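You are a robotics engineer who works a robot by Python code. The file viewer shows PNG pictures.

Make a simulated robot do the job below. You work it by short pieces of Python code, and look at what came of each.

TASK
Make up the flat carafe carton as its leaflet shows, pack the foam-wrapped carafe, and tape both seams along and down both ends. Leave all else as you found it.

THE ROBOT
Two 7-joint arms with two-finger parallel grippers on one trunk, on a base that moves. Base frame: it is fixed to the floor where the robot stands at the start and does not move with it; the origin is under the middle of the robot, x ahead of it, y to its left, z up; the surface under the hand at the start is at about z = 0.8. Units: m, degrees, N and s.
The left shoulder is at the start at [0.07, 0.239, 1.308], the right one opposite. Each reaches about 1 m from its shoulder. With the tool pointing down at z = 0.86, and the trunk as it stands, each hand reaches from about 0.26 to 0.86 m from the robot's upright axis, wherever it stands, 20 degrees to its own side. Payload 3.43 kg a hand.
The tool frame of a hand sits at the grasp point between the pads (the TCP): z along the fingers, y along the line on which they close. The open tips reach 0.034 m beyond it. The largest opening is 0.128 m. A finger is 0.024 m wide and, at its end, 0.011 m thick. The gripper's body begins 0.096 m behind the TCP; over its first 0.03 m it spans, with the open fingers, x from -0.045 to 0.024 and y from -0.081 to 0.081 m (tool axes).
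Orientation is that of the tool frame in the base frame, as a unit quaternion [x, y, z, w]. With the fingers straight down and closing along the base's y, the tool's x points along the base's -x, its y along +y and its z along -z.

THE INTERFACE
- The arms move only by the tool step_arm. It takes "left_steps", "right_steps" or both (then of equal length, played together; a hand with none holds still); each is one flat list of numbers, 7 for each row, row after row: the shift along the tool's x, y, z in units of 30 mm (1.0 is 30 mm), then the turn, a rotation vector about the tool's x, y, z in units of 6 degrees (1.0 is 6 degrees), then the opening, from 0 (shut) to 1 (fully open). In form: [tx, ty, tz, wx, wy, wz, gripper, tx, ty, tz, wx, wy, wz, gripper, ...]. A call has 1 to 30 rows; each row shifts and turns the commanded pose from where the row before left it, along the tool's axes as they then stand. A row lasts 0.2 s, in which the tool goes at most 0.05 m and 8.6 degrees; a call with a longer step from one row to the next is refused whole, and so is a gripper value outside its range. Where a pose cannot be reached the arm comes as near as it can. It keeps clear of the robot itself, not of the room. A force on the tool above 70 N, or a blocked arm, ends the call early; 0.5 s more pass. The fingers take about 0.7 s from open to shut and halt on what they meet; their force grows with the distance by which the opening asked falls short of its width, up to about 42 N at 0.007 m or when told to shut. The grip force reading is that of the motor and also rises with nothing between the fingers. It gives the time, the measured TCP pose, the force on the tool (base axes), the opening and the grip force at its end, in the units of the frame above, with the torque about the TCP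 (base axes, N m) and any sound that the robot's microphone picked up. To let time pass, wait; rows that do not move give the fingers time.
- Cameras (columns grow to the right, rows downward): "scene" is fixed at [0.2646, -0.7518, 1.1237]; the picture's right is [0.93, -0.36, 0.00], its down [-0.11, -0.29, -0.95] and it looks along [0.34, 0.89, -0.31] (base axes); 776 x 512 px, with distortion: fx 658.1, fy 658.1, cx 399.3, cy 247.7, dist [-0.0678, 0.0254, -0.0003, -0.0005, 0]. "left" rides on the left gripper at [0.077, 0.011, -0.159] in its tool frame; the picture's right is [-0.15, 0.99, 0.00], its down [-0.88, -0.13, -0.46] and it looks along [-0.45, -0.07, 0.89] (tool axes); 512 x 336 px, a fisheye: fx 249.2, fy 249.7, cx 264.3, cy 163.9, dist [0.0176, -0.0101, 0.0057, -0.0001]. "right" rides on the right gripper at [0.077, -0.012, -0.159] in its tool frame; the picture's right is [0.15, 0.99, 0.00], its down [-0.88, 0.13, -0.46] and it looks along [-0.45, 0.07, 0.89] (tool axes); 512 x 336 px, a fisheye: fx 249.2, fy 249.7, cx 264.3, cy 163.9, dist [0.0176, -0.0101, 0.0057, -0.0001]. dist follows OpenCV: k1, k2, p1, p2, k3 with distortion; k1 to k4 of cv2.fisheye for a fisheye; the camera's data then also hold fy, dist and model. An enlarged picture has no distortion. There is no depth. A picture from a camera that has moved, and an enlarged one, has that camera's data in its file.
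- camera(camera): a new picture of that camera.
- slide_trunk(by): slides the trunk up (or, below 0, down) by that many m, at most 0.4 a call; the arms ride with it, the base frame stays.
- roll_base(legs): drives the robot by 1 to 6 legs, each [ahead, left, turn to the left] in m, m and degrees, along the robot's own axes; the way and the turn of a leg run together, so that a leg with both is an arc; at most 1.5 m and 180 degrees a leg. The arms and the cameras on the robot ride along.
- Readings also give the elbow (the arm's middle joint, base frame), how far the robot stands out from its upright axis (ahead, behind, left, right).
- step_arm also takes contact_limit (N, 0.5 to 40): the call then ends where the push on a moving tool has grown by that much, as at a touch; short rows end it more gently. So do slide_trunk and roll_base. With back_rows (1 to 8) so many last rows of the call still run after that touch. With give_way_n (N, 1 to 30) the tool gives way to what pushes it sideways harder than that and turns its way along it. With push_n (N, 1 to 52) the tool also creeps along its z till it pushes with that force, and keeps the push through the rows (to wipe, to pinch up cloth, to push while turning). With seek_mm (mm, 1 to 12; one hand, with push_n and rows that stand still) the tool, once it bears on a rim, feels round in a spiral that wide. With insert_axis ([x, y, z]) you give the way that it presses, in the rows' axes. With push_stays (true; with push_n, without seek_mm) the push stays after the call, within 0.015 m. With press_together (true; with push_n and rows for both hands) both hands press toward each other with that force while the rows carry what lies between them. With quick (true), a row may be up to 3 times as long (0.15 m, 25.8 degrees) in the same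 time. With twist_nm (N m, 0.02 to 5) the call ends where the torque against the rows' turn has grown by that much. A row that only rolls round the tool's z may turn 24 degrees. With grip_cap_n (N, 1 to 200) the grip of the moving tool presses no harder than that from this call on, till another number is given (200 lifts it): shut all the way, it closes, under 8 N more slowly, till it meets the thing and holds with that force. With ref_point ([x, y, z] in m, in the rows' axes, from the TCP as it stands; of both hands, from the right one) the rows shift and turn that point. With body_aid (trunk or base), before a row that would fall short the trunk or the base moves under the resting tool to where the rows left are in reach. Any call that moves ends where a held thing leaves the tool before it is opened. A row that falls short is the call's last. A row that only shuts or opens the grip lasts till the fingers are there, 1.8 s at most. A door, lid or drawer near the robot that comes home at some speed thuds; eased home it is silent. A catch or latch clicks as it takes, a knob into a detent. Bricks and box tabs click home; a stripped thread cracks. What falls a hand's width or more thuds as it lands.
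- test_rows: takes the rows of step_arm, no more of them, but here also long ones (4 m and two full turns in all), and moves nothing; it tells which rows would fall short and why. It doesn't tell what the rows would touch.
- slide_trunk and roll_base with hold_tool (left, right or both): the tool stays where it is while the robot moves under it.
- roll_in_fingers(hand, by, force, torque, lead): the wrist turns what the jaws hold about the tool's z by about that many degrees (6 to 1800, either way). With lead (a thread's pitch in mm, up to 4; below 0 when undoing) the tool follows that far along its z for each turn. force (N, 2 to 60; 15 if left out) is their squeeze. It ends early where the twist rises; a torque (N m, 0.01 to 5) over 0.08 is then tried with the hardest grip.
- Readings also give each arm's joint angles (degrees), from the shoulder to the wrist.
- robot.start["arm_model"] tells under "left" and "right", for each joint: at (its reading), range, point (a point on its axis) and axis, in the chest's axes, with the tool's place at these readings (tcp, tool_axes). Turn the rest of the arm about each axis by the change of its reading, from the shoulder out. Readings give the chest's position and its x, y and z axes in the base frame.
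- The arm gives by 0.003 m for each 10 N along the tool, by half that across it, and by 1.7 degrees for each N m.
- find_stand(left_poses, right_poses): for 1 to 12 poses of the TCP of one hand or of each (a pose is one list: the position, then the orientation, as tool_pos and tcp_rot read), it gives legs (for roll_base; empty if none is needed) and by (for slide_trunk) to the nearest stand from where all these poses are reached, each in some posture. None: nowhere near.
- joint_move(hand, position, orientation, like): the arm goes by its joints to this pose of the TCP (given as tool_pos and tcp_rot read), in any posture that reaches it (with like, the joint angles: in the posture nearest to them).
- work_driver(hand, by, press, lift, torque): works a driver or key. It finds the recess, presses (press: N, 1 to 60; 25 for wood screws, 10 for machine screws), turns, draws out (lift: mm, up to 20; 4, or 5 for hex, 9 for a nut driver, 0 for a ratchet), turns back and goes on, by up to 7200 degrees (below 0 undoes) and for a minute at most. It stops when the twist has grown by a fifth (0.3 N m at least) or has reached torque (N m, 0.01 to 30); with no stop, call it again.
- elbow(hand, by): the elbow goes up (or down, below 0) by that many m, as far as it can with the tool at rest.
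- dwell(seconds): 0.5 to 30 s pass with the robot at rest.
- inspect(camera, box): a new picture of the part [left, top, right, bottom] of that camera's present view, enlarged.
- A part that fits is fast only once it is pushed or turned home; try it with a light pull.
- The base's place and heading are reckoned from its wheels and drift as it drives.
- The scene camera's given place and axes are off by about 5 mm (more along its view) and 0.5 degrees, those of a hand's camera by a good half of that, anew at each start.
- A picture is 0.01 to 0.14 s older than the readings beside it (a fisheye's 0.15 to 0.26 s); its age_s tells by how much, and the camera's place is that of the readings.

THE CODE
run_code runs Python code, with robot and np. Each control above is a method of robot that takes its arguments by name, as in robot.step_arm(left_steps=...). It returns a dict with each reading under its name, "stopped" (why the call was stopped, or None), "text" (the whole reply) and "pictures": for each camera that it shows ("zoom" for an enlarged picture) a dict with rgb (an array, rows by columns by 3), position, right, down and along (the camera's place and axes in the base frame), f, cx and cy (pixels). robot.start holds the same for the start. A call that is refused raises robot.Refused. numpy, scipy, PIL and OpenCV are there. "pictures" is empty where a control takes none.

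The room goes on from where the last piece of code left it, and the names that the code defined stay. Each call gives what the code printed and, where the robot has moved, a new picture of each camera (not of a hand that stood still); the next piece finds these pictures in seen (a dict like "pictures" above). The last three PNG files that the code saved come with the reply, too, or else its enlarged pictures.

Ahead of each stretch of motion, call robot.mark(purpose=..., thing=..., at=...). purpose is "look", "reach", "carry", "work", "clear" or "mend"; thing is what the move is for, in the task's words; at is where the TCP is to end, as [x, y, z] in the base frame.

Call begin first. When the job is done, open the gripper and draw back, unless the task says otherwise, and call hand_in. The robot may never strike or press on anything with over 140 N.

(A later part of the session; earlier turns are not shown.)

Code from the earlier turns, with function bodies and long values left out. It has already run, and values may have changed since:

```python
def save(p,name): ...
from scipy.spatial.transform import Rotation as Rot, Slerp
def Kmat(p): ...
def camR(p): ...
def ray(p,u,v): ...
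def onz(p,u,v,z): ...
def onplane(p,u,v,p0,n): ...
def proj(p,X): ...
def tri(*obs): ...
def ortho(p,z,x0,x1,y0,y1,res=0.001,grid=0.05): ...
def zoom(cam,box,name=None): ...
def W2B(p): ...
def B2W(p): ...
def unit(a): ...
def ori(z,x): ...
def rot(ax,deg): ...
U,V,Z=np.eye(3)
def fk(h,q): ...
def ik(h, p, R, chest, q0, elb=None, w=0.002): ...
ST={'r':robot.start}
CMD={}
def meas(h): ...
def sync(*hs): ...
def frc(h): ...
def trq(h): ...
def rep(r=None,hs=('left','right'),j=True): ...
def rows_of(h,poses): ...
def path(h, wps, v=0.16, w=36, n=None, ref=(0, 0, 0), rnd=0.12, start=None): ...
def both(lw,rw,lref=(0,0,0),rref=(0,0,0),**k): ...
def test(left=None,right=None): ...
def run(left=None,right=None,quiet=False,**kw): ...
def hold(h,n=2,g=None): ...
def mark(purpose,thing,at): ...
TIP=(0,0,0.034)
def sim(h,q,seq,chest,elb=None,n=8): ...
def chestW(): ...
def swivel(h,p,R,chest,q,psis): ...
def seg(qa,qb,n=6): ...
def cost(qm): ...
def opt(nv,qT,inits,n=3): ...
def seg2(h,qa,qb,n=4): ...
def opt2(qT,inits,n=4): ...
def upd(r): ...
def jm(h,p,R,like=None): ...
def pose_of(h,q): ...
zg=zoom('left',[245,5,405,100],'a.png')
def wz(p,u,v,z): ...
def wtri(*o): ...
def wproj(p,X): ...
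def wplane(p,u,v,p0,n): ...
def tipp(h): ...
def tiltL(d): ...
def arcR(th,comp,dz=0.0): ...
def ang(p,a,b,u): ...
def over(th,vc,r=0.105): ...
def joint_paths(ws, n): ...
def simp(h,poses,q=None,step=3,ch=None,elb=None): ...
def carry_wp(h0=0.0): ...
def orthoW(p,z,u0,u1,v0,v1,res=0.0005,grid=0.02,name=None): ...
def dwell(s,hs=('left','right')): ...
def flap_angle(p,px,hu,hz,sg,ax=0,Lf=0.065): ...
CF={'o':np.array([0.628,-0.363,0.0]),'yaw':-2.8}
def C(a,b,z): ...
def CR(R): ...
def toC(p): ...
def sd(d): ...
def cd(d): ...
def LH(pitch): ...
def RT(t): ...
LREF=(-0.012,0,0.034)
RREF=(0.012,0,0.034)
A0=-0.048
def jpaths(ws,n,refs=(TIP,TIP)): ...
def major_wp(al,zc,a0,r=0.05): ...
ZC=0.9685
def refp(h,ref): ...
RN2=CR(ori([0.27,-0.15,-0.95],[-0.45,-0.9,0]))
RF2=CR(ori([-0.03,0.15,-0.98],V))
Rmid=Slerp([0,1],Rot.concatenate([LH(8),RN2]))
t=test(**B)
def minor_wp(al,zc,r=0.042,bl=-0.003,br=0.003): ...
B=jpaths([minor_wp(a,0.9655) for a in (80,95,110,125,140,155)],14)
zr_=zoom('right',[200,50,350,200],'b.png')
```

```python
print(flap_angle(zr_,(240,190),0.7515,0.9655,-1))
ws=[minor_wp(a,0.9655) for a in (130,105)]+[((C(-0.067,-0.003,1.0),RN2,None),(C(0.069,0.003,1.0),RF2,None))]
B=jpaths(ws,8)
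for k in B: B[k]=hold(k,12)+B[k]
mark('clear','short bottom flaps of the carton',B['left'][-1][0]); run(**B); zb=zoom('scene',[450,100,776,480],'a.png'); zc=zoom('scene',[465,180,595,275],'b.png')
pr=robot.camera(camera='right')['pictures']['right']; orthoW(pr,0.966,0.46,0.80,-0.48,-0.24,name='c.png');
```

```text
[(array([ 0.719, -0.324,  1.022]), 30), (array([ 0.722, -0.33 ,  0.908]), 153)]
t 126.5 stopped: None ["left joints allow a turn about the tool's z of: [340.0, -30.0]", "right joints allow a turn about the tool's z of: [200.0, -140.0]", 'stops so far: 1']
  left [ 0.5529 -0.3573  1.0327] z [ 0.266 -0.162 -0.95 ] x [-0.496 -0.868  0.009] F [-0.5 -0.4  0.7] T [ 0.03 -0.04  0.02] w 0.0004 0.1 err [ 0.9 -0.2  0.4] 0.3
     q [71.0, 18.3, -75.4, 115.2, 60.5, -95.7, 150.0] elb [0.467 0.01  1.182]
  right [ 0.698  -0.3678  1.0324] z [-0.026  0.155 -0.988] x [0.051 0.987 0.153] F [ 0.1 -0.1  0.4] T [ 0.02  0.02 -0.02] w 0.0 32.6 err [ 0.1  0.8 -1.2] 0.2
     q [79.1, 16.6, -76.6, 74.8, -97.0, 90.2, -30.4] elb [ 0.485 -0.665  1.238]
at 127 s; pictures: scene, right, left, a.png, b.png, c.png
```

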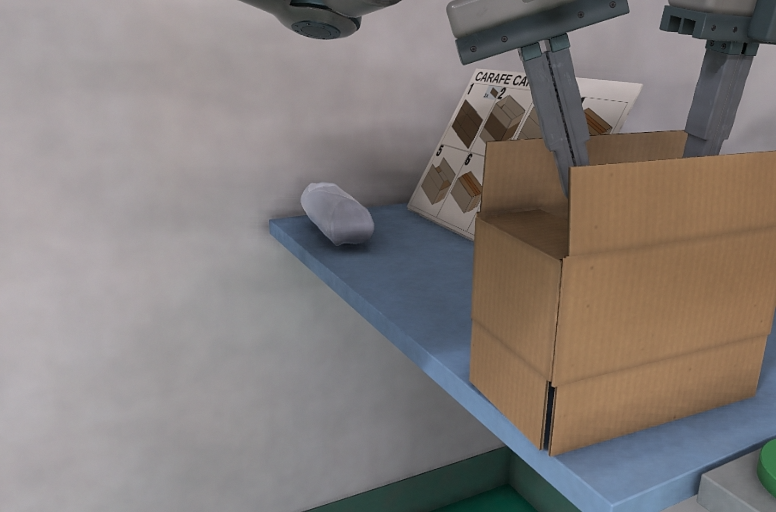

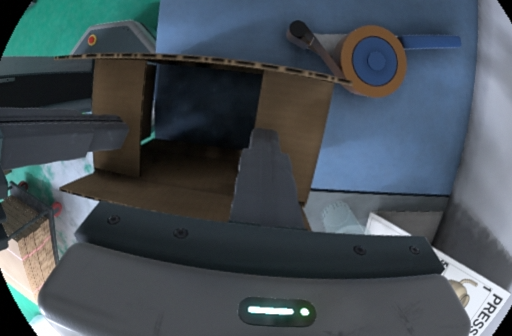

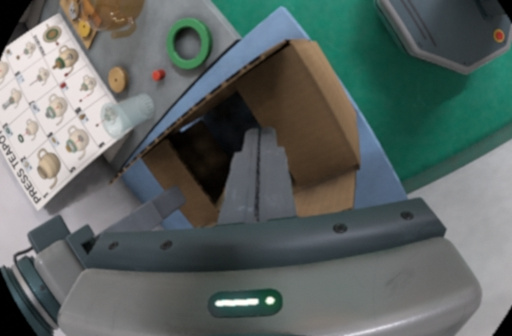

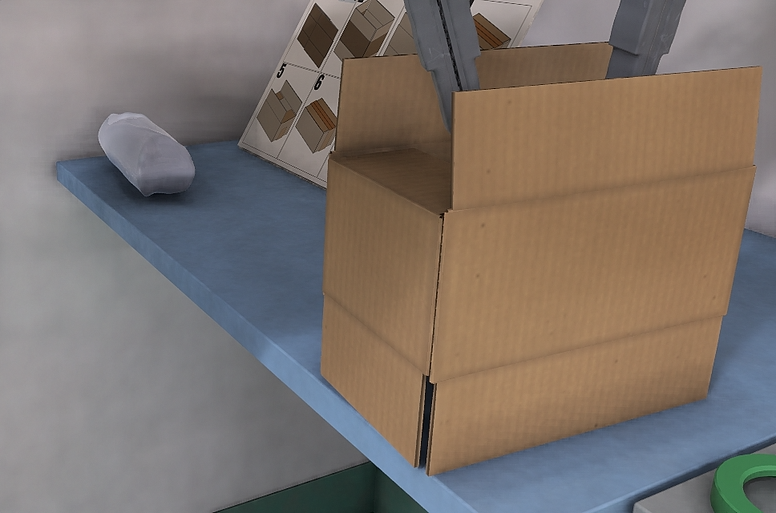

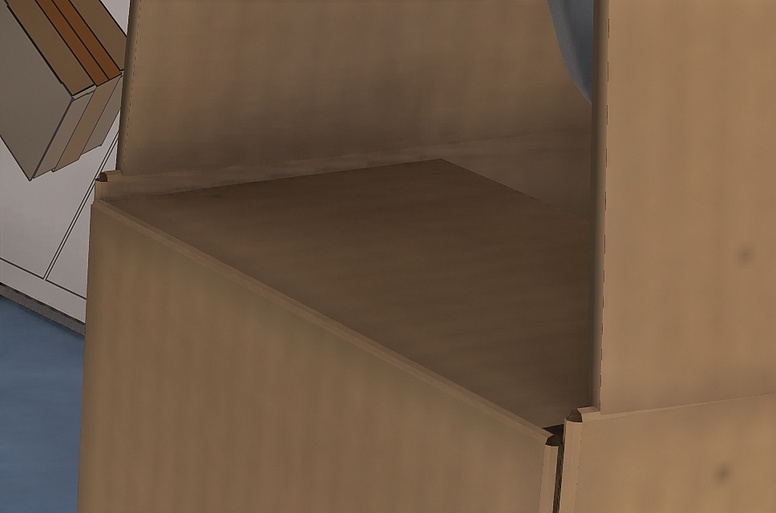

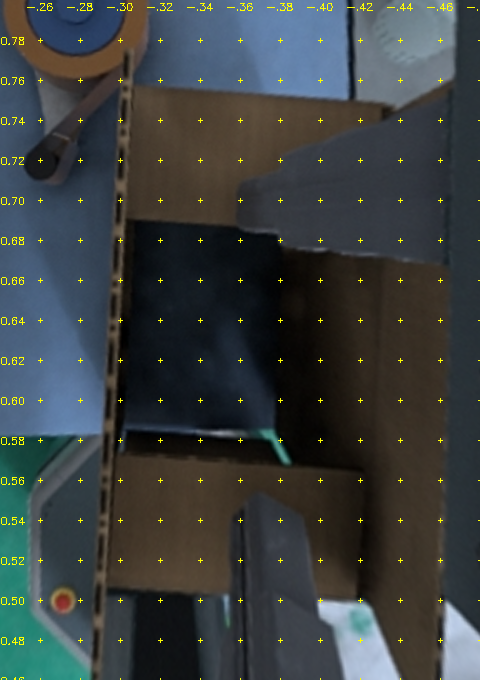

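```python
CF['o']=np.array([0.629,-0.363,0]); CF['yaw']=-2.7
sync()
Rmid=Slerp([0,1],Rot.concatenate([CMD['left'][1],LH(8)]))
B=both([(C(-0.06,-0.005,1.06),Rmid(0.12),0.1),(C(A0,0.080,1.06),Rmid(0.9),0.62),(C(A0,0.076,1.019),LH(8),0.62)],
       [(C(0.05,0.01,1.06),RT(12),0),(C(A0+0.02,-0.080,1.06),RT(15),0),(C(A0,-0.076,1.020),RT(15),0)],lref=LREF,rref=RREF,v=0.12,w=33)
mark('reach','long bottom flaps of the carton',B['left'][-1][0]); r=run(**B,quiet=True); assert not r['stopped']
sync()
B=jpaths([major_wp(a,ZC,A0) for a in (2,14,26,38,51,64,77,88)],18,(LREF,RREF))
mark('work','long bottom flaps of the carton',B['left'][-1][0]); run(**B,contact_limit=20); zb=zoom('scene',[450,100,776,480],'a.png'); print(toC(refp('left',LREF)),toC(refp('right',RREF)))
```

```text
t 134.9 stopped: None ["left joints allow a turn about the tool's z of: [280.0, -100.0]", "right joints allow a turn about the tool's z of: [190.0, -160.0]", 'stops so far: 1']
  left [ 0.5831 -0.3122  0.9865] z [-0.047 -0.998 -0.045] x [-0.004 -0.045  0.999] F [0.1 0.8 9.8] T [-0.3   0.09 -0.02] w 0.0778 0.1 err [-0.3 -0.7  2.9] 0.5
     q [29.6, 25.4, -34.9, 86.0, 119.8, -64.3, 99.8] elb [0.29  0.072 0.978]
  right [ 0.5785 -0.3883  1.0076] z [ 0.002  0.004 -1.   ] x [0.049 0.999 0.004] F [ 0.3 -3.3 10.7] T [-0.2   0.02  0.01] w 0.0 32.6 err [-1.2  0.6  3.9] 0.2
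     q [76.2, 22.5, -80.9, 101.2, -102.0, 95.7, -10.1] elb [ 0.468 -0.709  1.219]
[-0.0483  0.0151  0.973 ] [-0.0491 -0.0155  0.9737]
at 135 s; pictures: scene, right, left, a.png
```

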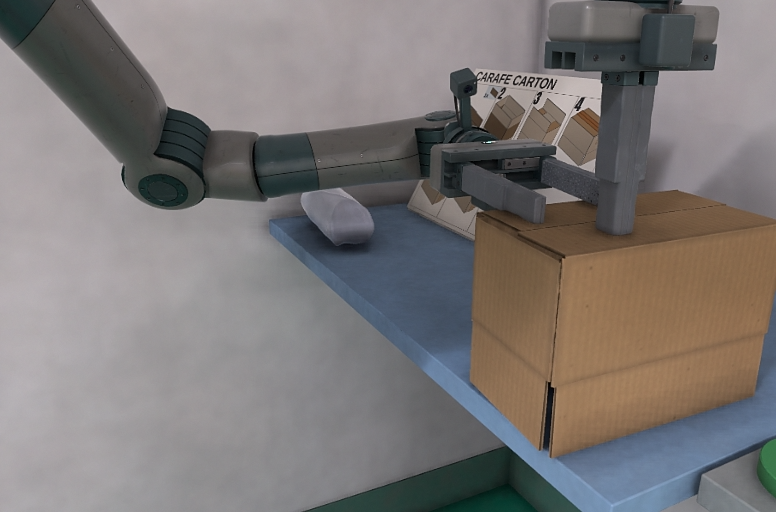

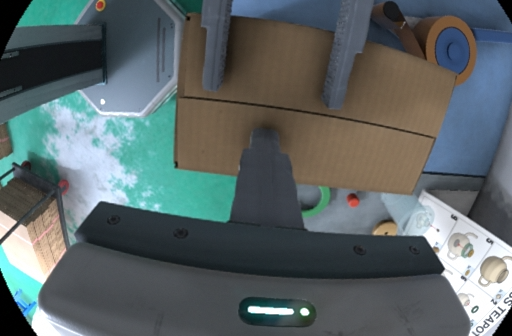

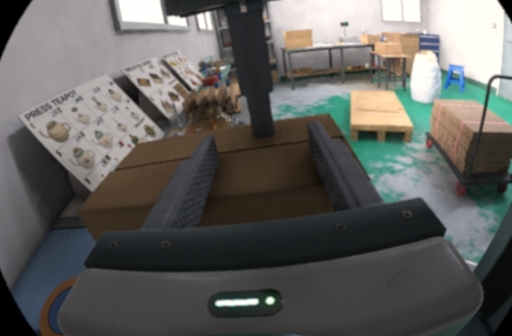

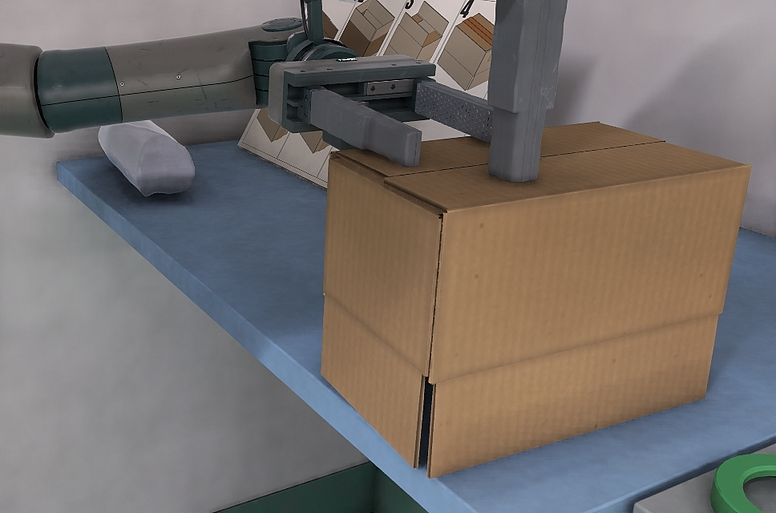

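```python
pr=seen['right']; print('seam',toC(wz(pr,178,96,0.974)),toC(wz(pr,436,137,0.974)))
Lp=path('left',[(C(A0,0.020,0.995),LH(2),None),(C(A0,0.012,1.012),LH(1),None),(C(A0,-0.036,1.012),LH(1),None),(C(A0,-0.047,0.992),LH(1),None),(C(A0,-0.051,0.9685),LH(1),None)],ref=LREF,v=0.07)
mark('work','long bottom flaps of the carton',Lp[-1][0]); run(left=Lp+Lp[-1:]*2,quiet=True); rep(); print(toC(refp('left',LREF)),toC(refp('right',RREF))); zb=zoom('scene',[420,100,776,480],'a.png')
```

```text
seam [-0.1225  0.0015  0.974 ] [0.1137 0.0036 0.974 ]
t 138.0 stopped: None ["left joints allow a turn about the tool's z of: [270.0, -100.0]", 'stops so far: 1']
  left [ 0.5815 -0.3775  0.9857] z [-0.052 -0.999 -0.014] x [-0.003 -0.014  1.   ] F [-2.2  2.8 17.4] T [ 0.03  0.31 -0.01] w 0.0781 0.9 err [1.3 0.5 4.6] 0.4
     q [30.1, 19.4, -37.4, 84.9, 116.7, -60.5, 100.3] elb [0.299 0.027 0.968]
  right [ 0.5785 -0.3885  1.0074] z [ 0.003 -0.003 -1.   ] x [ 0.049  0.999 -0.003] F [ 1.  -4.8 10.3] T [-0.22 -0.03  0.06] w 0.0 32.7 err [-1.2  0.4  3.7] 0.5
     q [76.3, 22.4, -81.1, 101.0, -102.1, 95.9, -10.1] elb [ 0.47  -0.711  1.219]
[-0.0469 -0.0505  0.9732] [-0.0491 -0.016   0.9734]
at 138 s; pictures: scene, left, a.png
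```

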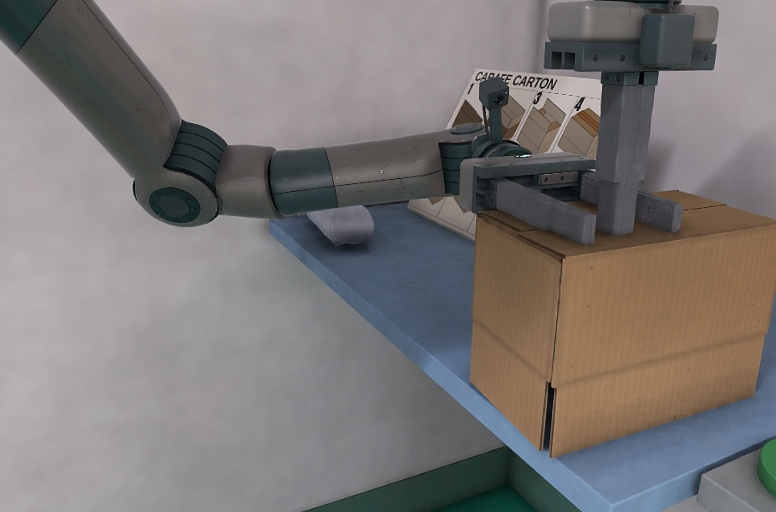

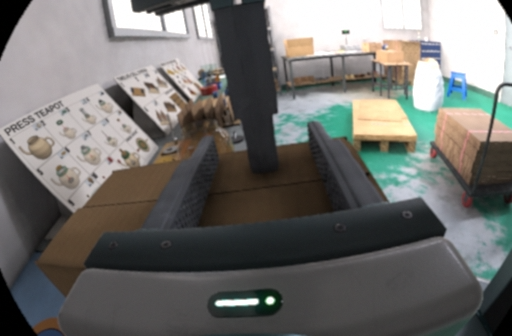

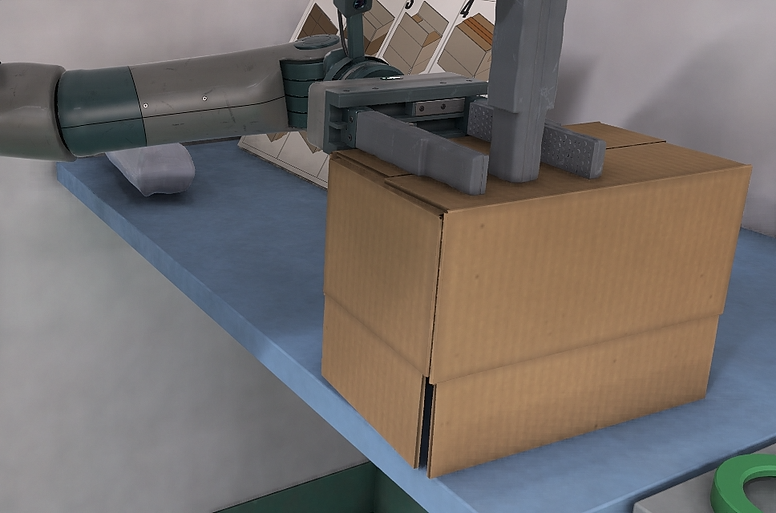

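```python
HA=16.8; hdir=np.array([cd(HA),sd(HA),0]); Rpick=ori(-Z,-hdir); Pg=np.array([0.896,-0.220,0])+hdir*0.026
def RGun(psi): # psi: lean of the handle from upright toward the robot (travel direction)
    return CR(ori(V,[sd(psi),0,-cd(psi)]))
ch=np.array([0.215,-0.27,1.308]); d=ch-chestW()
st=(CMD['right'][0]+d,CMD['right'][1],0)
P=path('right',[(st[0]+[0.02,0,0.07],None,0.3),(Pg+[-0.02,-0.02,1.0],Rpick,0.35),(Pg+[0,0,0.84],Rpick,0.35),(Pg+[-0.01,0,1.0],Rpick,0)],start=st)
q=simp('right',P,ch=ch,step=5,elb=np.array([0.4,-0.35,-0.1]))
P=path('right',[([0.93,-0.31,1.10],ori([0.1,0.8,-0.6],[-0.95,0,-0.3]),0),([0.90,-0.37,1.12],RGun(-10),0)],start=P[-1])
q=simp('right',P,q=q,ch=ch,step=3,elb=np.array([0.3,-0.45,-0.2]))
ch=np.array([0.075,-0.30,1.308])
P=path('right',[([0.76,-0.37,1.17],RGun(15),0),([0.5,-0.36,1.17],RGun(25),0),([0.355,-0.35,1.05],RGun(60),0)],start=(np.array([0.85,-0.37,1.09]),RGun(-10),0))
q=simp('right',P,q=q,ch=ch,step=3,elb=np.array([0.2,-0.45,-0.25]))
```

```text
0 [  75.   22.  -79.   99. -103.   97.  -12.] 0.0 [ 0.68 -0.64  1.21] [ 0.79 -0.32  1.25]
5 [  75.   17.  -70.   92. -104.  106.  -37.] 0.0 [ 0.69 -0.6   1.21] [ 0.83 -0.31  1.3 ]
10 [  75.   12.  -72.   82. -106.  102.  -76.] 0.0 [ 0.69 -0.57  1.21] [ 0.86 -0.28  1.27]
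15 [  76.    7.  -76.   71. -107.   97. -116.] 0.0 [ 0.7  -0.53  1.22] [ 0.88 -0.25  1.25]
20 [  73.    1.  -82.   57. -108.   88. -142.] 0.0 [ 0.69 -0.48  1.19] [ 0.91 -0.22  1.17]
25 [  74.   -3.  -87.   49. -104.   82. -144.] 0.0 [ 0.69 -0.46  1.19] [ 0.92 -0.21  1.14]
29 [  79.    0.  -80.   58. -105.   92. -140.] 0.0 [ 0.7  -0.48  1.23] [ 0.91 -0.21  1.24]
0 [  76.    1.  -73.   60. -109.   95. -141.] 0.0 [ 0.7  -0.49  1.21] [ 0.91 -0.23  1.24]
3 [  68.   12.  -57.   73. -108.   90. -142.] 0.0 [ 0.68 -0.57  1.17] [ 0.91 -0.34  1.26]
6 [  62.   21.  -48.   79.  -97.   80. -148.] 0.0 [ 0.65 -0.64  1.14] [ 0.91 -0.45  1.25]
9 [  56.   26.  -42.   83.  -87.   70. -161.] 0.0 [ 0.62 -0.68  1.11] [ 0.89 -0.52  1.23]
11 [  49.   25.  -31.   87.  -90.   71. -172.] 1.2 [ 0.6  -0.67  1.07] [ 0.87 -0.54  1.21]
12 [  48.   27.  -33.   93.  -90.   66. -172.] 3.6 [ 0.59 -0.69  1.07] [ 0.85 -0.54  1.21]
13 [  47.   31.  -36.   97.  -90.   59. -172.] 6.0 [ 0.58 -0.71  1.07] [ 0.83 -0.54  1.21]
14 [  49.   36.  -43.  102.  -90.   49. -172.] 8.4 [ 0.57 -0.74  1.09] [ 0.81 -0.53  1.21]
15 [  57.   43.  -60.  106.  -90.   31. -172.] 10.6 [ 0.57 -0.78  1.14] [ 0.78 -0.53  1.2 ]
18 [  82.   41. -107.   77. -164.  -53. -106.] 0.0 [ 0.62 -0.76  1.25] [ 0.89 -0.6   1.12]
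19 [  81.   41. -106.   76. -164.  -54. -108.] 0.0 [ 0.62 -0.76  1.25] [ 0.89 -0.61  1.12]
0 [  78.   26. -105.   48. -164.  -67. -106.] 0.0 [ 0.53 -0.69  1.22] [ 0.83 -0.61  1.1 ]
3 [  84.   38. -105.   75. -164.  -52. -125.] 0.0 [ 0.5  -0.77  1.26] [ 0.77 -0.61  1.15]
6 [  85.   47. -104.   97. -164.  -40. -135.] 0.0 [ 0.45 -0.83  1.27] [ 0.68 -0.6   1.17]
9 [  81.   55. -102.  115. -164.  -29. -143.] 0.0 [ 0.41 -0.87  1.26] [ 0.58 -0.6   1.17]
12 [  75.   61.  -98.  131. -164.  -19. -153.] 0.0 [ 0.36 -0.9   1.24] [ 0.49 -0.6   1.17]
15 [  70.   63. -101.  138. -164.  -13. -172.] 4.0 [ 0.35 -0.9   1.23] [ 0.44 -0.59  1.14]
16 [  76.   62. -106.  141. -164.   -9. -172.] 7.8 [ 0.36 -0.9   1.24] [ 0.43 -0.58  1.16]
17 [  81.   61. -111.  144. -164.   -5. -172.] 11.6 [ 0.37 -0.9   1.26] [ 0.42 -0.57  1.17]
18 [  85.   58. -114.  144. -164.   -4. -172.] 14.4 [ 0.39 -0.89  1.27] [ 0.42 -0.56  1.18]
19 [  86.   57. -116.  144. -164.   -3. -172.] 15.6 [ 0.4  -0.88  1.28] [ 0.42 -0.56  1.18]
at 138 s; pictures: none, as the robot has not moved
```

```python
Rpick=ori(-Z,hdir)
def RGun(psi): return CR(ori(V,[-sd(psi),0,cd(psi)]))
ch=np.array([0.215,-0.28,1.308]); d=ch-chestW()
st=(CMD['right'][0]+d,CMD['right'][1],0)
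P=path('right',[(st[0]+[0.02,0,0.07],None,0.3),(Pg+[-0.02,-0.02,1.0],Rpick,0.35),(Pg+[0,0,0.84],Rpick,0.35)],start=st)
q=simp('right',P,ch=ch,step=5,elb=np.array([0.4,-0.35,-0.1]))
P=path('right',[(Pg+[-0.0,0,1.0],Rpick,0),([0.93,-0.31,1.10],ori([0.2,0.75,-0.6],[0.85,0,0.5]),0),([0.90,-0.37,1.12],RGun(-10),0)],start=P[-1])
q=simp('right',P,q=q,ch=ch,step=3,elb=np.array([0.3,-0.45,-0.2]))
ch=np.array([0.075,-0.30,1.308])
P=path('right',[([0.76,-0.37,1.17],RGun(15),0),([0.5,-0.36,1.17],RGun(25),0),([0.355,-0.35,1.05],RGun(60),0)],start=(np.array([0.85,-0.37,1.09]),RGun(-10),0))
q=simp('right',P,q=q,ch=ch,step=3,elb=np.array([0.2,-0.45,-0.25]))
```

```text
0 [  75.   22.  -79.   99. -103.   97.  -12.] 0.0 [ 0.68 -0.65  1.21] [ 0.79 -0.33  1.25]
5 [  74.   15.  -69.   89. -106.  105.    0.] 0.0 [ 0.69 -0.6   1.21] [ 0.83 -0.31  1.29]
10 [  75.    7.  -73.   74. -109.  100.   27.] 0.0 [ 0.7  -0.54  1.21] [ 0.88 -0.26  1.25]
15 [  73.   -1.  -80.   55. -109.   88.   38.] 0.0 [ 0.69 -0.48  1.19] [ 0.91 -0.22  1.17]
19 [  69.   -8.  -88.   36. -106.   77.   29.] 0.0 [ 0.67 -0.42  1.16] [ 0.92 -0.21  1.08]
0 [  69.   -8.  -84.   38. -110.   79.   30.] 0.0 [ 0.67 -0.43  1.16] [ 0.92 -0.21  1.09]
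3 [  71.   -5.  -73.   49. -116.   91.   34.] 0.0 [ 0.68 -0.45  1.18] [ 0.92 -0.21  1.17]
6 [  72.    0.  -63.   61. -117.   97.   36.] 0.0 [ 0.69 -0.49  1.19] [ 0.92 -0.25  1.25]
9 [  66.   13.  -54.   78. -111.   87.   35.] 0.0 [ 0.67 -0.59  1.16] [ 0.9  -0.36  1.26]
12 [  60.   23.  -46.   85. -100.   74.   28.] 0.0 [ 0.64 -0.66  1.13] [ 0.88 -0.47  1.25]
15 [ 53.  28. -42.  88. -89.  62.   8.] 0.0 [ 0.61 -0.7   1.1 ] [ 0.87 -0.53  1.22]
18 [ 48.  30. -38.  87. -74.  57. -22.] 0.0 [ 0.58 -0.72  1.08] [ 0.87 -0.57  1.17]
21 [ 46.  30. -36.  80. -56.  62. -54.] 0.0 [ 0.57 -0.72  1.06] [ 0.88 -0.6   1.13]
23 [ 47.  30. -38.  76. -48.  64. -66.] 0.0 [ 0.57 -0.72  1.07] [ 0.89 -0.61  1.12]
0 [ 57.  19. -39.  48. -49.  75. -79.] 0.0 [ 0.5  -0.66  1.1 ] [ 0.83 -0.61  1.1 ]
3 [ 50.  27. -35.  75. -53.  65. -81.] 0.0 [ 0.46 -0.72  1.08] [ 0.77 -0.61  1.15]
6 [ 41.  33. -31.  97. -58.  58. -78.] 0.0 [ 0.4  -0.76  1.05] [ 0.68 -0.6   1.17]
9 [ 31.  37. -27. 115. -63.  52. -73.] 0.0 [ 0.34 -0.78  1.02] [ 0.58 -0.6   1.17]
12 [ 20.  41. -23. 131. -70.  47. -69.] 0.0 [ 0.28 -0.81  1.01] [ 0.49 -0.6   1.17]
15 [  6.  44. -25. 138. -73.  42. -95.] 0.0 [ 0.2  -0.82  0.99] [ 0.42 -0.59  1.11]
18 [  -3.   50.  -34.  140.  -70.   32. -128.] 0.0 [ 0.15 -0.86  1.02] [ 0.35 -0.59  1.06]
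19 [  -3.   52.  -38.  140.  -68.   30. -133.] 0.0 [ 0.15 -0.86  1.03] [ 0.34 -0.59  1.05]
at 138 s; pictures: none, as the robot has not moved
```

```python
sync('right')
Rp=path('right',[(CMD['right'][0]+[0,0,0.05],None,0.0),([0.66,-0.37,1.075],ori(-Z,[0.7,0.7,0]),0.35)],v=0.12)
mark('reach','tape gun',Pg+[0,0,0.84]); run(right=Rp,quiet=True); rep()
keepL=CMD['left']
r=robot.roll_base(legs=[[0.21,0.06,0]],hold_tool='left'); ST['r']={**ST['r'],**r}; sync('right'); rep(); print(r['robot x, y, heading'],chestW())
zb=zoom('scene',[420,100,776,480],'a.png')
```

```text
t 140.5 stopped: None ["right joints allow a turn about the tool's z of: [150.0, -190.0]", 'stops so far: 1']
  left [ 0.5815 -0.3784  0.9859] z [-0.051 -0.999 -0.013] x [-0.002 -0.013  1.   ] F [-2.9 -0.4 17.2] T [ 0.06  0.32 -0.02] w 0.0781 0.8 err [ 1.3 -0.4  4.8] 0.3
     q [30.1, 19.3, -37.4, 85.2, 116.6, -60.3, 100.5] elb [0.301 0.029 0.967]
  right [ 0.6608 -0.3692  1.071 ] z [-0.005  0.009 -1.   ] x [0.705 0.709 0.002] F [-0.3  0.  -0.2] T [-0.01  0.02  0.02] w 0.0454 0.1 err [ 0.8  0.8 -4. ] 0.6
     q [81.7, 15.8, -76.4, 82.5, -99.1, 99.6, 20.0] elb [ 0.489 -0.661  1.257]
t 145.3 stopped: None ['stops so far: 1']
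  left [ 0.5851 -0.3772  0.9858] z [-0.036 -0.999 -0.012] x [-0.003 -0.012  1.   ] F [ 3.  -0.6 19.7] T [0.08 0.38 0.29] w 0.0782 0.5 err [4.9 0.7 4.7] 0.7
     q [13.3, 25.3, -48.8, 118.3, 95.7, -39.1, 116.6] elb [0.394 0.126 0.93 ]
  right [ 0.873  -0.3077  1.069 ] z [-0.007  0.008 -1.   ] x [0.705 0.709 0.001] F [ 0.2 -0.4 -0.1] T [-0.   -0.02  0.  ] w 0.0454 0.0 err [0. 0. 0.] 0.0
     q [81.8, 15.7, -76.4, 82.5, -99.1, 99.7, 20.0] elb [ 0.702 -0.602  1.256]
[0.2387, -0.2553, 5.6] [ 0.2175 -0.2742  1.3081]
at 145 s; pictures: scene, right, left, a.png
```

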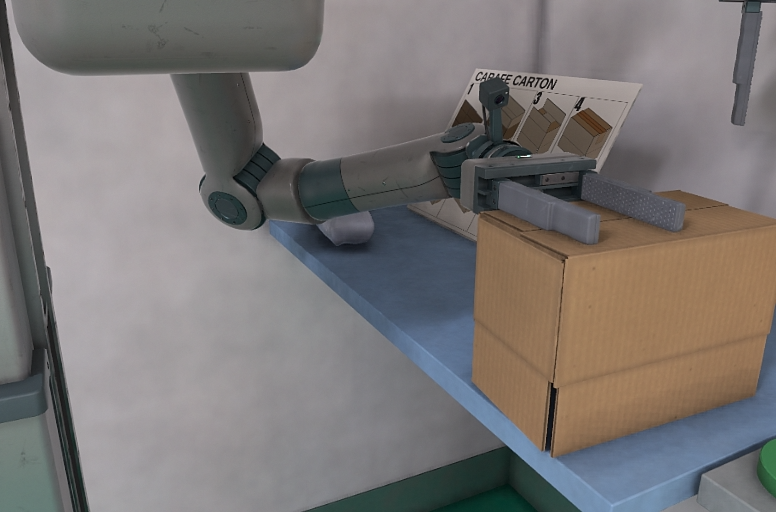

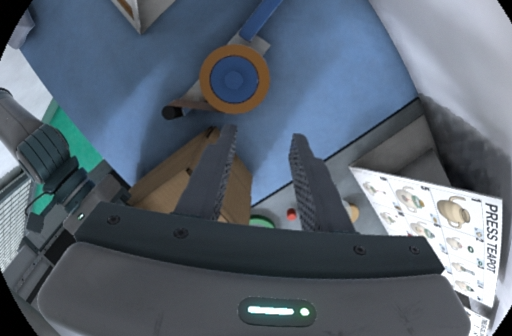

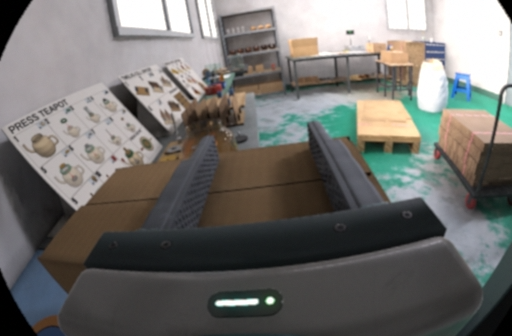

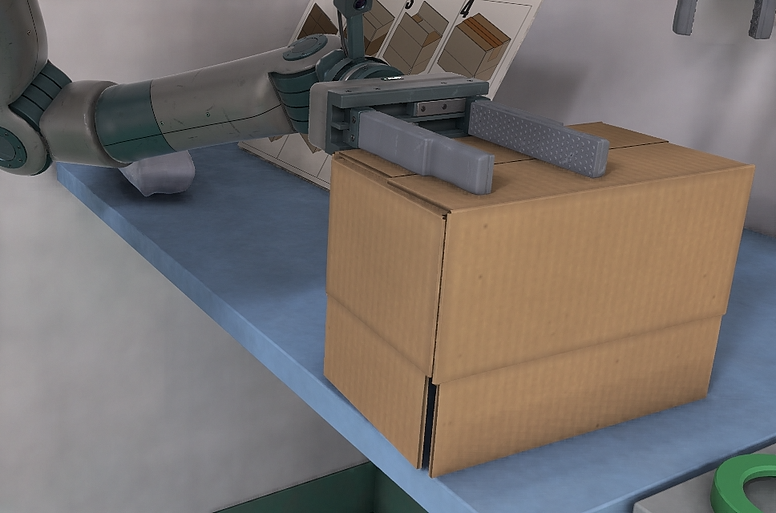

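```python
pr0=zoom('right',[140,0,300,130],'a.png'); prA=seen['right']; plA=seen['left']
Rp=path('right',[(Pg+[0,-0.005,0.97],Rpick,0.35),(Pg+[0,0,0.905],Rpick,0.35)],v=0.14); t=test(right=Rp+[(Pg+[0,0,0.836],Rpick,0.35)])
if 'every row' in t:
    mark('reach','tape gun',Pg+[0,0,0.838]); run(right=Rp)
    pr1=zoom('right',[180,20,350,230],'b.png'); orthoW(pr1,0.843,0.84,1.04,-0.30,-0.14,res=0.0003,grid=0.02,name='c.png')
```

```text
TEST every row is in reach
t 147.7 stopped: None ["right joints allow a turn about the tool's z of: [140.0, -200.0]", 'stops so far: 1']
  right [ 0.9223 -0.2128  0.9081] z [ 0.  0. -1.] x [0.956 0.292 0.   ] F [ 0.1 -0.4  0. ] T [-0.   -0.01  0.03] w 0.0454 0.0 err [ 1.4 -0.3  3.1] 0.2
     q [72.5, -2.7, -81.9, 50.4, -109.2, 85.5, 35.8] elb [ 0.691 -0.458  1.183]
at 148 s; pictures: scene, right, left, a.png, b.png, c.png
```

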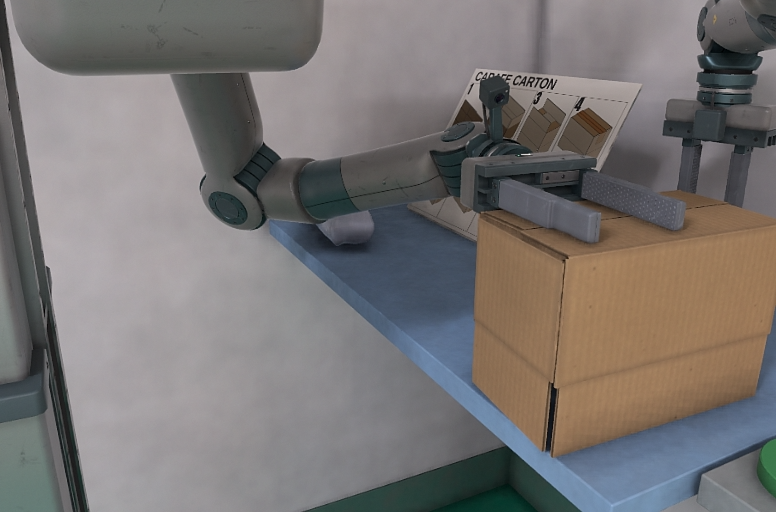

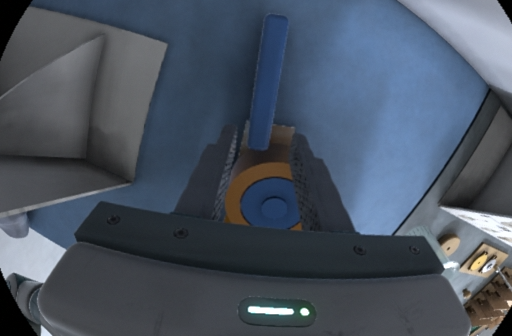

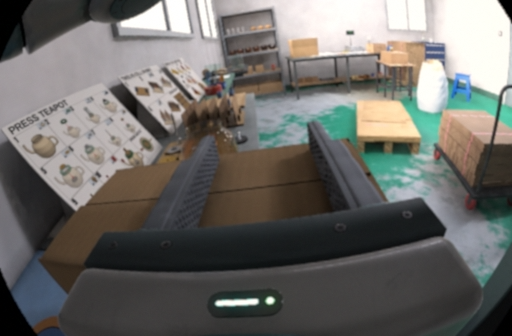

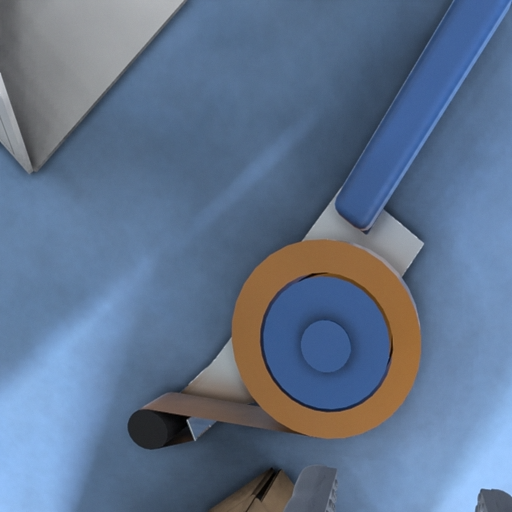

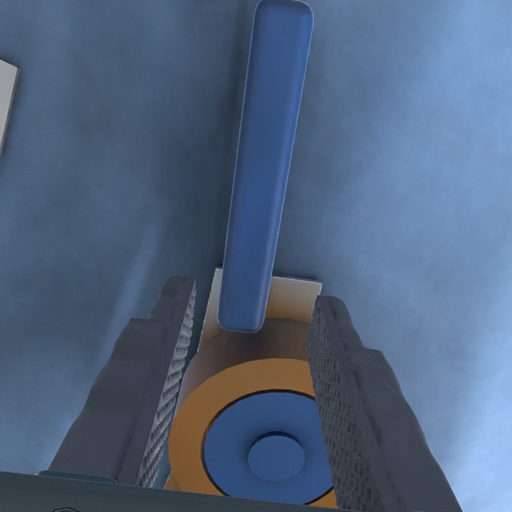

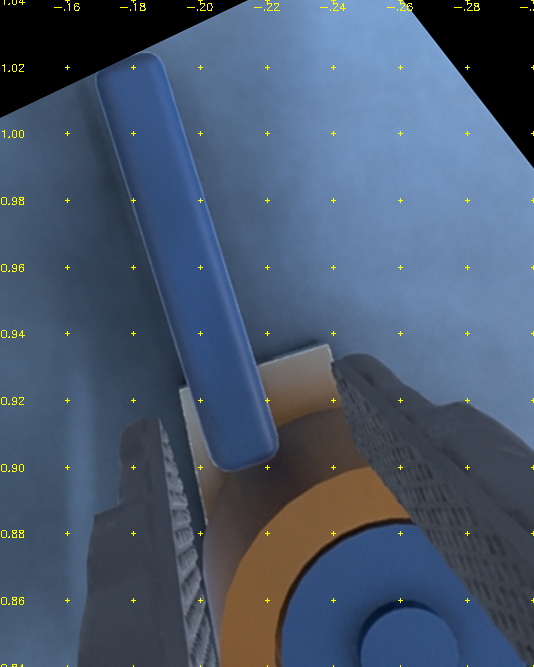

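```python
print('hub',wtri((pr0,325,346),(pr1,276,459)), 'handle start',wtri((pr0,352,224),(pr1,240,331)),'plate corner',wtri((pr0,424,244),(pr1,322,282)))
print('roller',wz(pr0,149,430,0.853),'hub',wz(pr0,325,346,0.854),wz(pr1,276,459,0.854))
for z in (0.838,0.843):
    e0=wz(pr1,241,320,z); e1=wz(pr1,284,12,z); print(e0,e1,np.degrees(np.arctan2(*(e1-e0)[1::-1])),np.linalg.norm(wz(pr1,234,180,z)-wz(pr1,288,186,z)))
print('handle side view',wplane(zg,150,273,[0.903,-0.222,0],[-0.29,0.957,0]),wplane(zg,155,322,[0.90,-0.21,0],[-0.29,0.957,0]),wplane(zg,140,340,[0.90,-0.207,0],[-0.29,0.957,0]))
print('plate',wz(pr1,216,268,0.802),wz(pr1,322,282,0.802))
print('nb leaflet top',wtri((prA,502,197),(plA,0,121)),'bottom',wz(prA,350,167,0.805))
```

```text
hub (array([ 0.852 , -0.2575,  0.8569]), array([0.0003, 0.0003])) handle start (array([ 0.9002, -0.217 ,  0.8401]), array([0.0011, 0.0011])) plate corner (array([ 0.9271, -0.2491,  0.8017]), array([0., 0.]))
roller [ 0.7344 -0.2316  0.853 ] hub [ 0.8513 -0.2574  0.854 ] [ 0.8503 -0.2588  0.854 ]
[ 0.9039 -0.2145  0.838 ] [ 1.0195 -0.1782  0.838 ] 17.46716534633459 0.02231723438133959
[ 0.9059 -0.2138  0.843 ] [ 1.0189 -0.1782  0.843 ] 17.467165346334617 0.021829319331463346
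handle side view [ 0.9071 -0.2208  0.8447] [ 0.9043 -0.2087  0.8107] [ 0.9191 -0.2012  0.796 ]
plate [ 0.9104 -0.1965  0.802 ] [ 0.9272 -0.249   0.802 ]
nb leaflet top (array([ 1.0623, -0.5117,  1.0736]), array([0.0096, 0.0096])) bottom [ 0.9235 -0.5221  0.805 ]
at 148 s; pictures: none, as the robot has not moved
```

```python
HA=17.3; hdir=np.array([cd(HA),sd(HA),0]); Rpick=ori(-Z,hdir); Pg=np.array([0.919,-0.2095,0.8385])
sync('right')
mark('reach','tape gun',Pg); run(right=path('right',[(Pg+[0,0,0.04],Rpick,0.33),(Pg,Rpick,0.3)],v=0.07))
run(right=hold('right',3,0.0),grip_cap_n=200); PICK=meas('right'); pg0=robot.camera(camera='right')['pictures']['right']; save(pg0,'a.png')
mark('carry','tape gun',[0.85,-0.38,1.1]); Rp=path('right',[(Pg+[0,0,0.04],Rpick,0)],v=0.06); run(right=Rp+Rp[-1:]*3)
```

```text
t 149.4 stopped: None ["right joints allow a turn about the tool's z of: [150.0, -200.0]", 'stops so far: 1']
  right [ 0.9172 -0.209   0.8368] z [-0.004 -0.002 -1.   ] x [ 0.957  0.29  -0.004] F [-1.   0.2  1.8] T [-0.01  0.03 -0.02] w 0.039 0.1 err [-1.8  0.5 -1.7] 0.5
     q [67.9, -6.1, -83.9, 41.6, -110.9, 79.2, 31.7] elb [ 0.676 -0.437  1.154]
t 150.4 stopped: None ["right joints allow a turn about the tool's z of: [150.0, -200.0]", 'stops so far: 1']
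  right [ 0.9171 -0.2089  0.837 ] z [ 0.002  0.    -1.   ] x [0.956 0.292 0.002] F [-0.2  0.7  3.2] T [ 0.01 -0.22  0.04] w 0.0218 42.2 err [-1.9  0.6 -1.5] 0.3
     q [67.8, -5.8, -84.0, 42.2, -111.1, 79.0, 32.0] elb [ 0.676 -0.438  1.15 ]
t 152.7 stopped: None ["right joints allow a turn about the tool's z of: [140.0, -200.0]", 'stops so far: 1']
  right [ 0.9198 -0.2083  0.876 ] z [ 0.002  0.004 -1.   ] x [0.956 0.292 0.003] F [ 0.1 -0.5 -4.5] T [ 0.15 -0.27 -0.01] w 0.0218 42.1 err [ 0.8  1.2 -2.5] 0.4
     q [70.4, -3.5, -83.2, 48.2, -110.0, 82.4, 35.0] elb [ 0.684 -0.457  1.172]
at 153 s; pictures: scene, right, a.png
```

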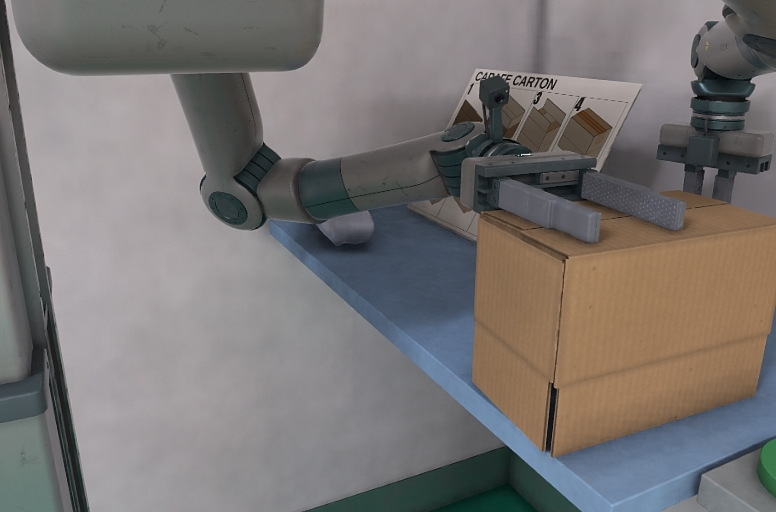

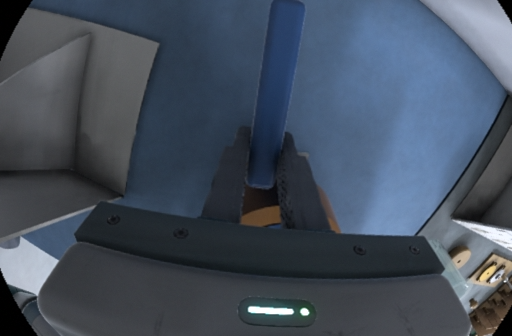

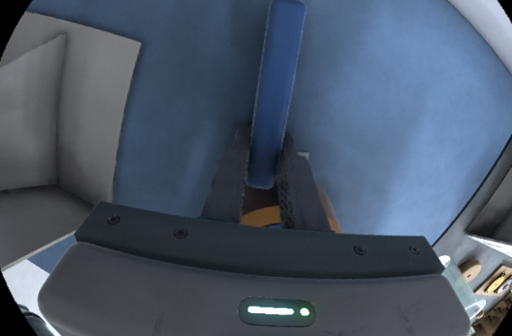

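```python
ROL=np.array([-0.1813,-0.0317,0.0095]); HUB=ROL+[0.1041,0.0596,0]; BLD=ROL+[0.0123,0.026,0]
def gunpts(p,R):
    an=np.radians(np.arange(0,360,15)); c=np.c_[np.cos(an),np.sin(an),0*an]
    X=np.r_[ROL+c*0.0125,HUB+c*0.0545,[[0.107,0,0.0095]],[ROL*0.5+[0,0,0.005]]]
    return R.apply(np.r_[X+[0,0,0.028],X-[0,0,0.028]])+p
Rs=RGun(-10); pre=C(0.124+0.0125+0.035,0,0.935)-Rs.apply(ROL)
Rp=path('right',[([0.93,-0.215,0.98],ori([0.03,0.1,-1],hdir),0),([0.935,-0.29,1.10],ori([0.25,0.72,-0.62],[0.85,0.1,0.5]),0),(pre+[0.02,0,0.01],Rs,0),(pre,Rs,0)],w=32,v=0.14)
for p,R,_ in Rp[::2]:
    X=gunpts(p,R); Xc=toC(X); d=np.maximum(np.abs(Xc-[0,0,0.886])-[0.126,0.068,0.087],0)
    print(p.round(3),X.min(0).round(3),X.max(0).round(3),np.linalg.norm(d,axis=1).min().round(3))
t=test(right=Rp); print(len(Rp))
```

```text
[ 0.92  -0.21   0.887] [ 0.725 -0.314  0.848] [ 1.022 -0.178  0.906] 0.051
[ 0.925 -0.213  0.934] [ 0.73  -0.317  0.89 ] [ 1.028 -0.179  0.956] 0.051
[ 0.93  -0.218  0.984] [ 0.735 -0.324  0.93 ] [ 1.034 -0.182  1.01 ] 0.048
[ 0.932 -0.238  1.017] [ 0.736 -0.342  0.94 ] [ 1.036 -0.197  1.056] 0.037
[ 0.933 -0.258  1.05 ] [ 0.74  -0.356  0.952] [ 1.038 -0.215  1.1  ] 0.035
[ 0.934 -0.279  1.082] [ 0.745 -0.365  0.969] [ 1.038 -0.237  1.142] 0.035
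[ 0.93  -0.298  1.102] [ 0.748 -0.375  0.976] [ 1.028 -0.255  1.172] 0.029
[ 0.92  -0.317  1.105] [ 0.754 -0.387  0.97 ] [ 1.006 -0.269  1.187] 0.013
[ 0.91  -0.335  1.109] [ 0.764 -0.395  0.954] [ 0.98  -0.286  1.201] 0.011
[ 0.899 -0.354  1.112] [ 0.778 -0.4    0.942] [ 0.952 -0.307  1.212] 0.024
[ 0.889 -0.372  1.116] [ 0.795 -0.404  0.935] [ 0.953 -0.331  1.22 ] 0.041
[ 0.87  -0.383  1.112] [ 0.794 -0.405  0.926] [ 0.94  -0.343  1.217] 0.04
TEST every row is in reach
24
at 153 s; pictures: scene
```

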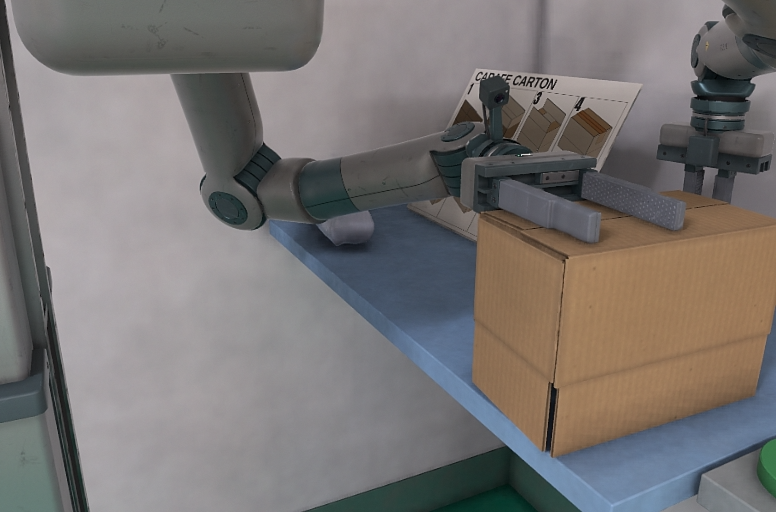

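```python
pre=C(0.124+0.0125+0.04,0,0.995)-Rs.apply(ROL)
Rp=path('right',[([0.935,-0.215,0.98],ori([0.1,0.1,-1],hdir),0),([0.94,-0.29,1.12],ori([0.35,0.68,-0.62],[0.8,0.1,0.55]),0),(pre,Rs,0)],w=32,v=0.14)
def clear_of(Rp,zc=0.886,hz=0.087): return min(np.linalg.norm(np.maximum(np.abs(toC(gunpts(p,R))-[0,0,zc])-[0.124,0.068,hz],0),axis=1).min() for p,R,_ in Rp)
print(clear_of(Rp),max(gunpts(p,R)[:,0].max() for p,R,_ in Rp)); t=test(right=Rp)
if 'every row' in t:
    mark('carry','tape gun',pre); r=run(right=Rp)
    if not r['stopped']:
        r=robot.roll_base(legs=[[-0.13,-0.02,0]],hold_tool='both'); ST['r']={**ST['r'],**r}; sync('right'); rep(); print(r['robot x, y, heading'],chestW())
        pl=zoom('left',[20,60,190,240],'a.png'); zb=zoom('scene',[420,100,776,480],'b.png')
```

```text
0.0302243471513658 1.043123222250956
TEST every row is in reach
t 158.6 stopped: None ["right joints allow a turn about the tool's z of: [300.0, -120.0]", 'stops so far: 1']
  right [ 0.8673 -0.3835  1.1663] z [0.048 0.999 0.004] x [ 0.175 -0.013  0.985] F [ 0.3 -0.1 -5.1] T [-0.04  0.02  0.02] w 0.0218 41.8 err [-0.2  0.3 -1.7] 0.3
     q [42.6, 33.2, -28.7, 89.1, -54.2, 64.1, -54.5] elb [ 0.554 -0.736  1.057]
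t 162.1 stopped: None ['stops so far: 1']
  left [ 0.5841 -0.381   0.9884] z [-0.039 -0.999 -0.013] x [-0.002 -0.013  1.   ] F [-1.8  0.1  7.5] T [ 0.1   0.05 -0.04] w 0.078 0.5 err [ 3.8 -3.1  7.3] 0.5
     q [23.8, 21.0, -42.4, 100.0, 109.5, -49.5, 107.6] elb [0.338 0.077 0.945]
  right [ 0.8666 -0.3863  1.1668] z [0.051 0.999 0.003] x [ 0.176 -0.012  0.984] F [ 0.1 -0.  -5.1] T [-0.05  0.03  0.03] w 0.0218 41.9 err [0. 0. 0.] 0.0
     q [59.2, 20.0, -31.9, 52.5, -54.8, 76.4, -67.6] elb [ 0.517 -0.665  1.124]
[0.1096, -0.2858, 5.5] [ 0.0886 -0.2958  1.3071]
at 162 s; pictures: scene, right, left, a.png, b.png
```

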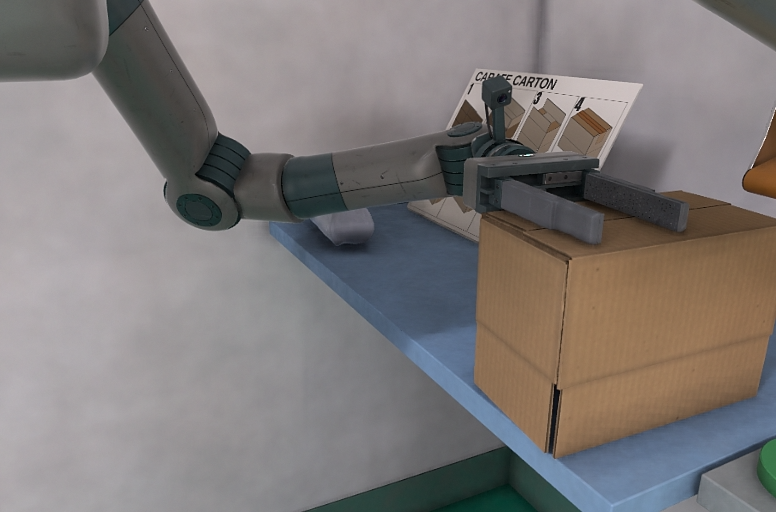

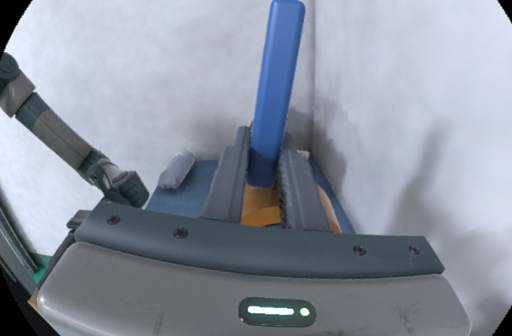

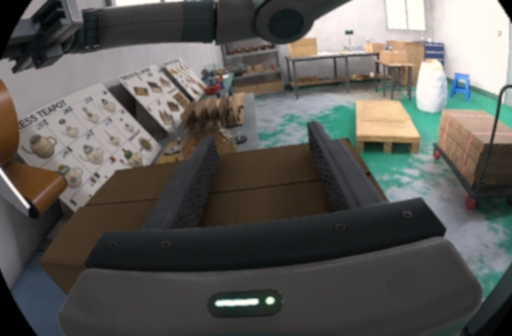

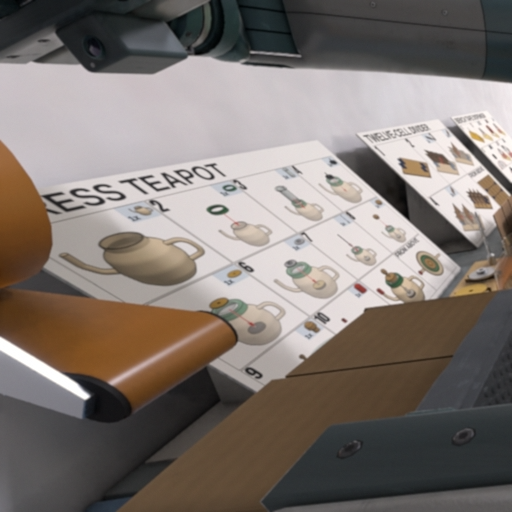

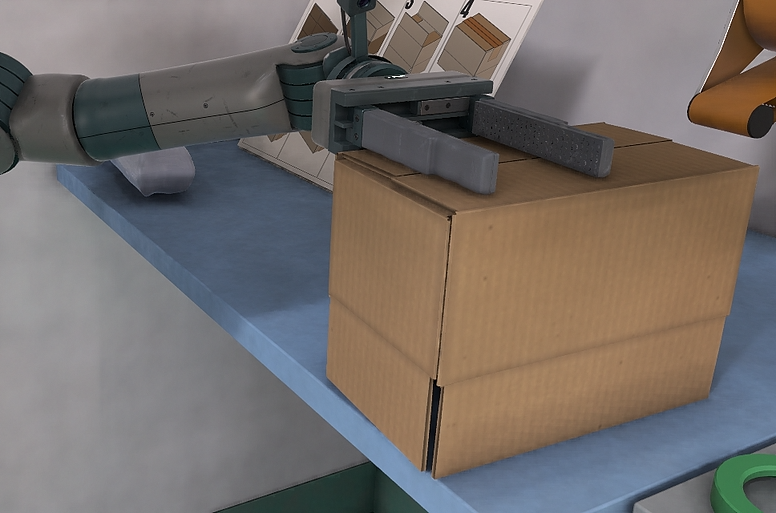

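```python
sync('left'); p=CMD['left'][0]
mark('work','long bottom flaps of the carton',p+[0,0.002,-0.003]); Lp=path('left',[(p+[0,0.002,-0.0065],None,None)],n=4); run(left=Lp+Lp[-1:]*2)
pl=zoom('left',[20,60,190,240],'a.png'); zb=zoom('scene',[660,140,776,240],'b.png'); zc=zoom('scene',[465,190,595,275],'c.png')
p,R=meas('right'); print('roller ends',p+R.apply(ROL+[0,0,0.026]),p+R.apply(ROL-[0,0,0.026]))
print(wproj(pl,p+R.apply(ROL+[0,0,0.026])),wproj(zb,p+R.apply(ROL-[0,0,0.026])))
```

```text
t 163.3 stopped: None ["left joints allow a turn about the tool's z of: [280.0, -100.0]", 'stops so far: 1']
  left [ 0.5851 -0.38    0.986 ] z [-0.041 -0.999 -0.011] x [-0.002 -0.011  1.   ] F [-0.1 -1.1 14.2] T [ 0.13  0.11 -0.03] w 0.078 0.3 err [ 1.  -1.   4.1] 0.2
     q [23.6, 20.9, -42.2, 99.7, 109.8, -49.7, 107.1] elb [0.338 0.076 0.943]
roller ends [ 0.8052 -0.3476  0.9937] [ 0.8025 -0.3996  0.9936]
[[ 64.8552 401.1804]] [[772.9897 209.1537]]
at 163 s; pictures: scene, a.png, b.png, c.png
```

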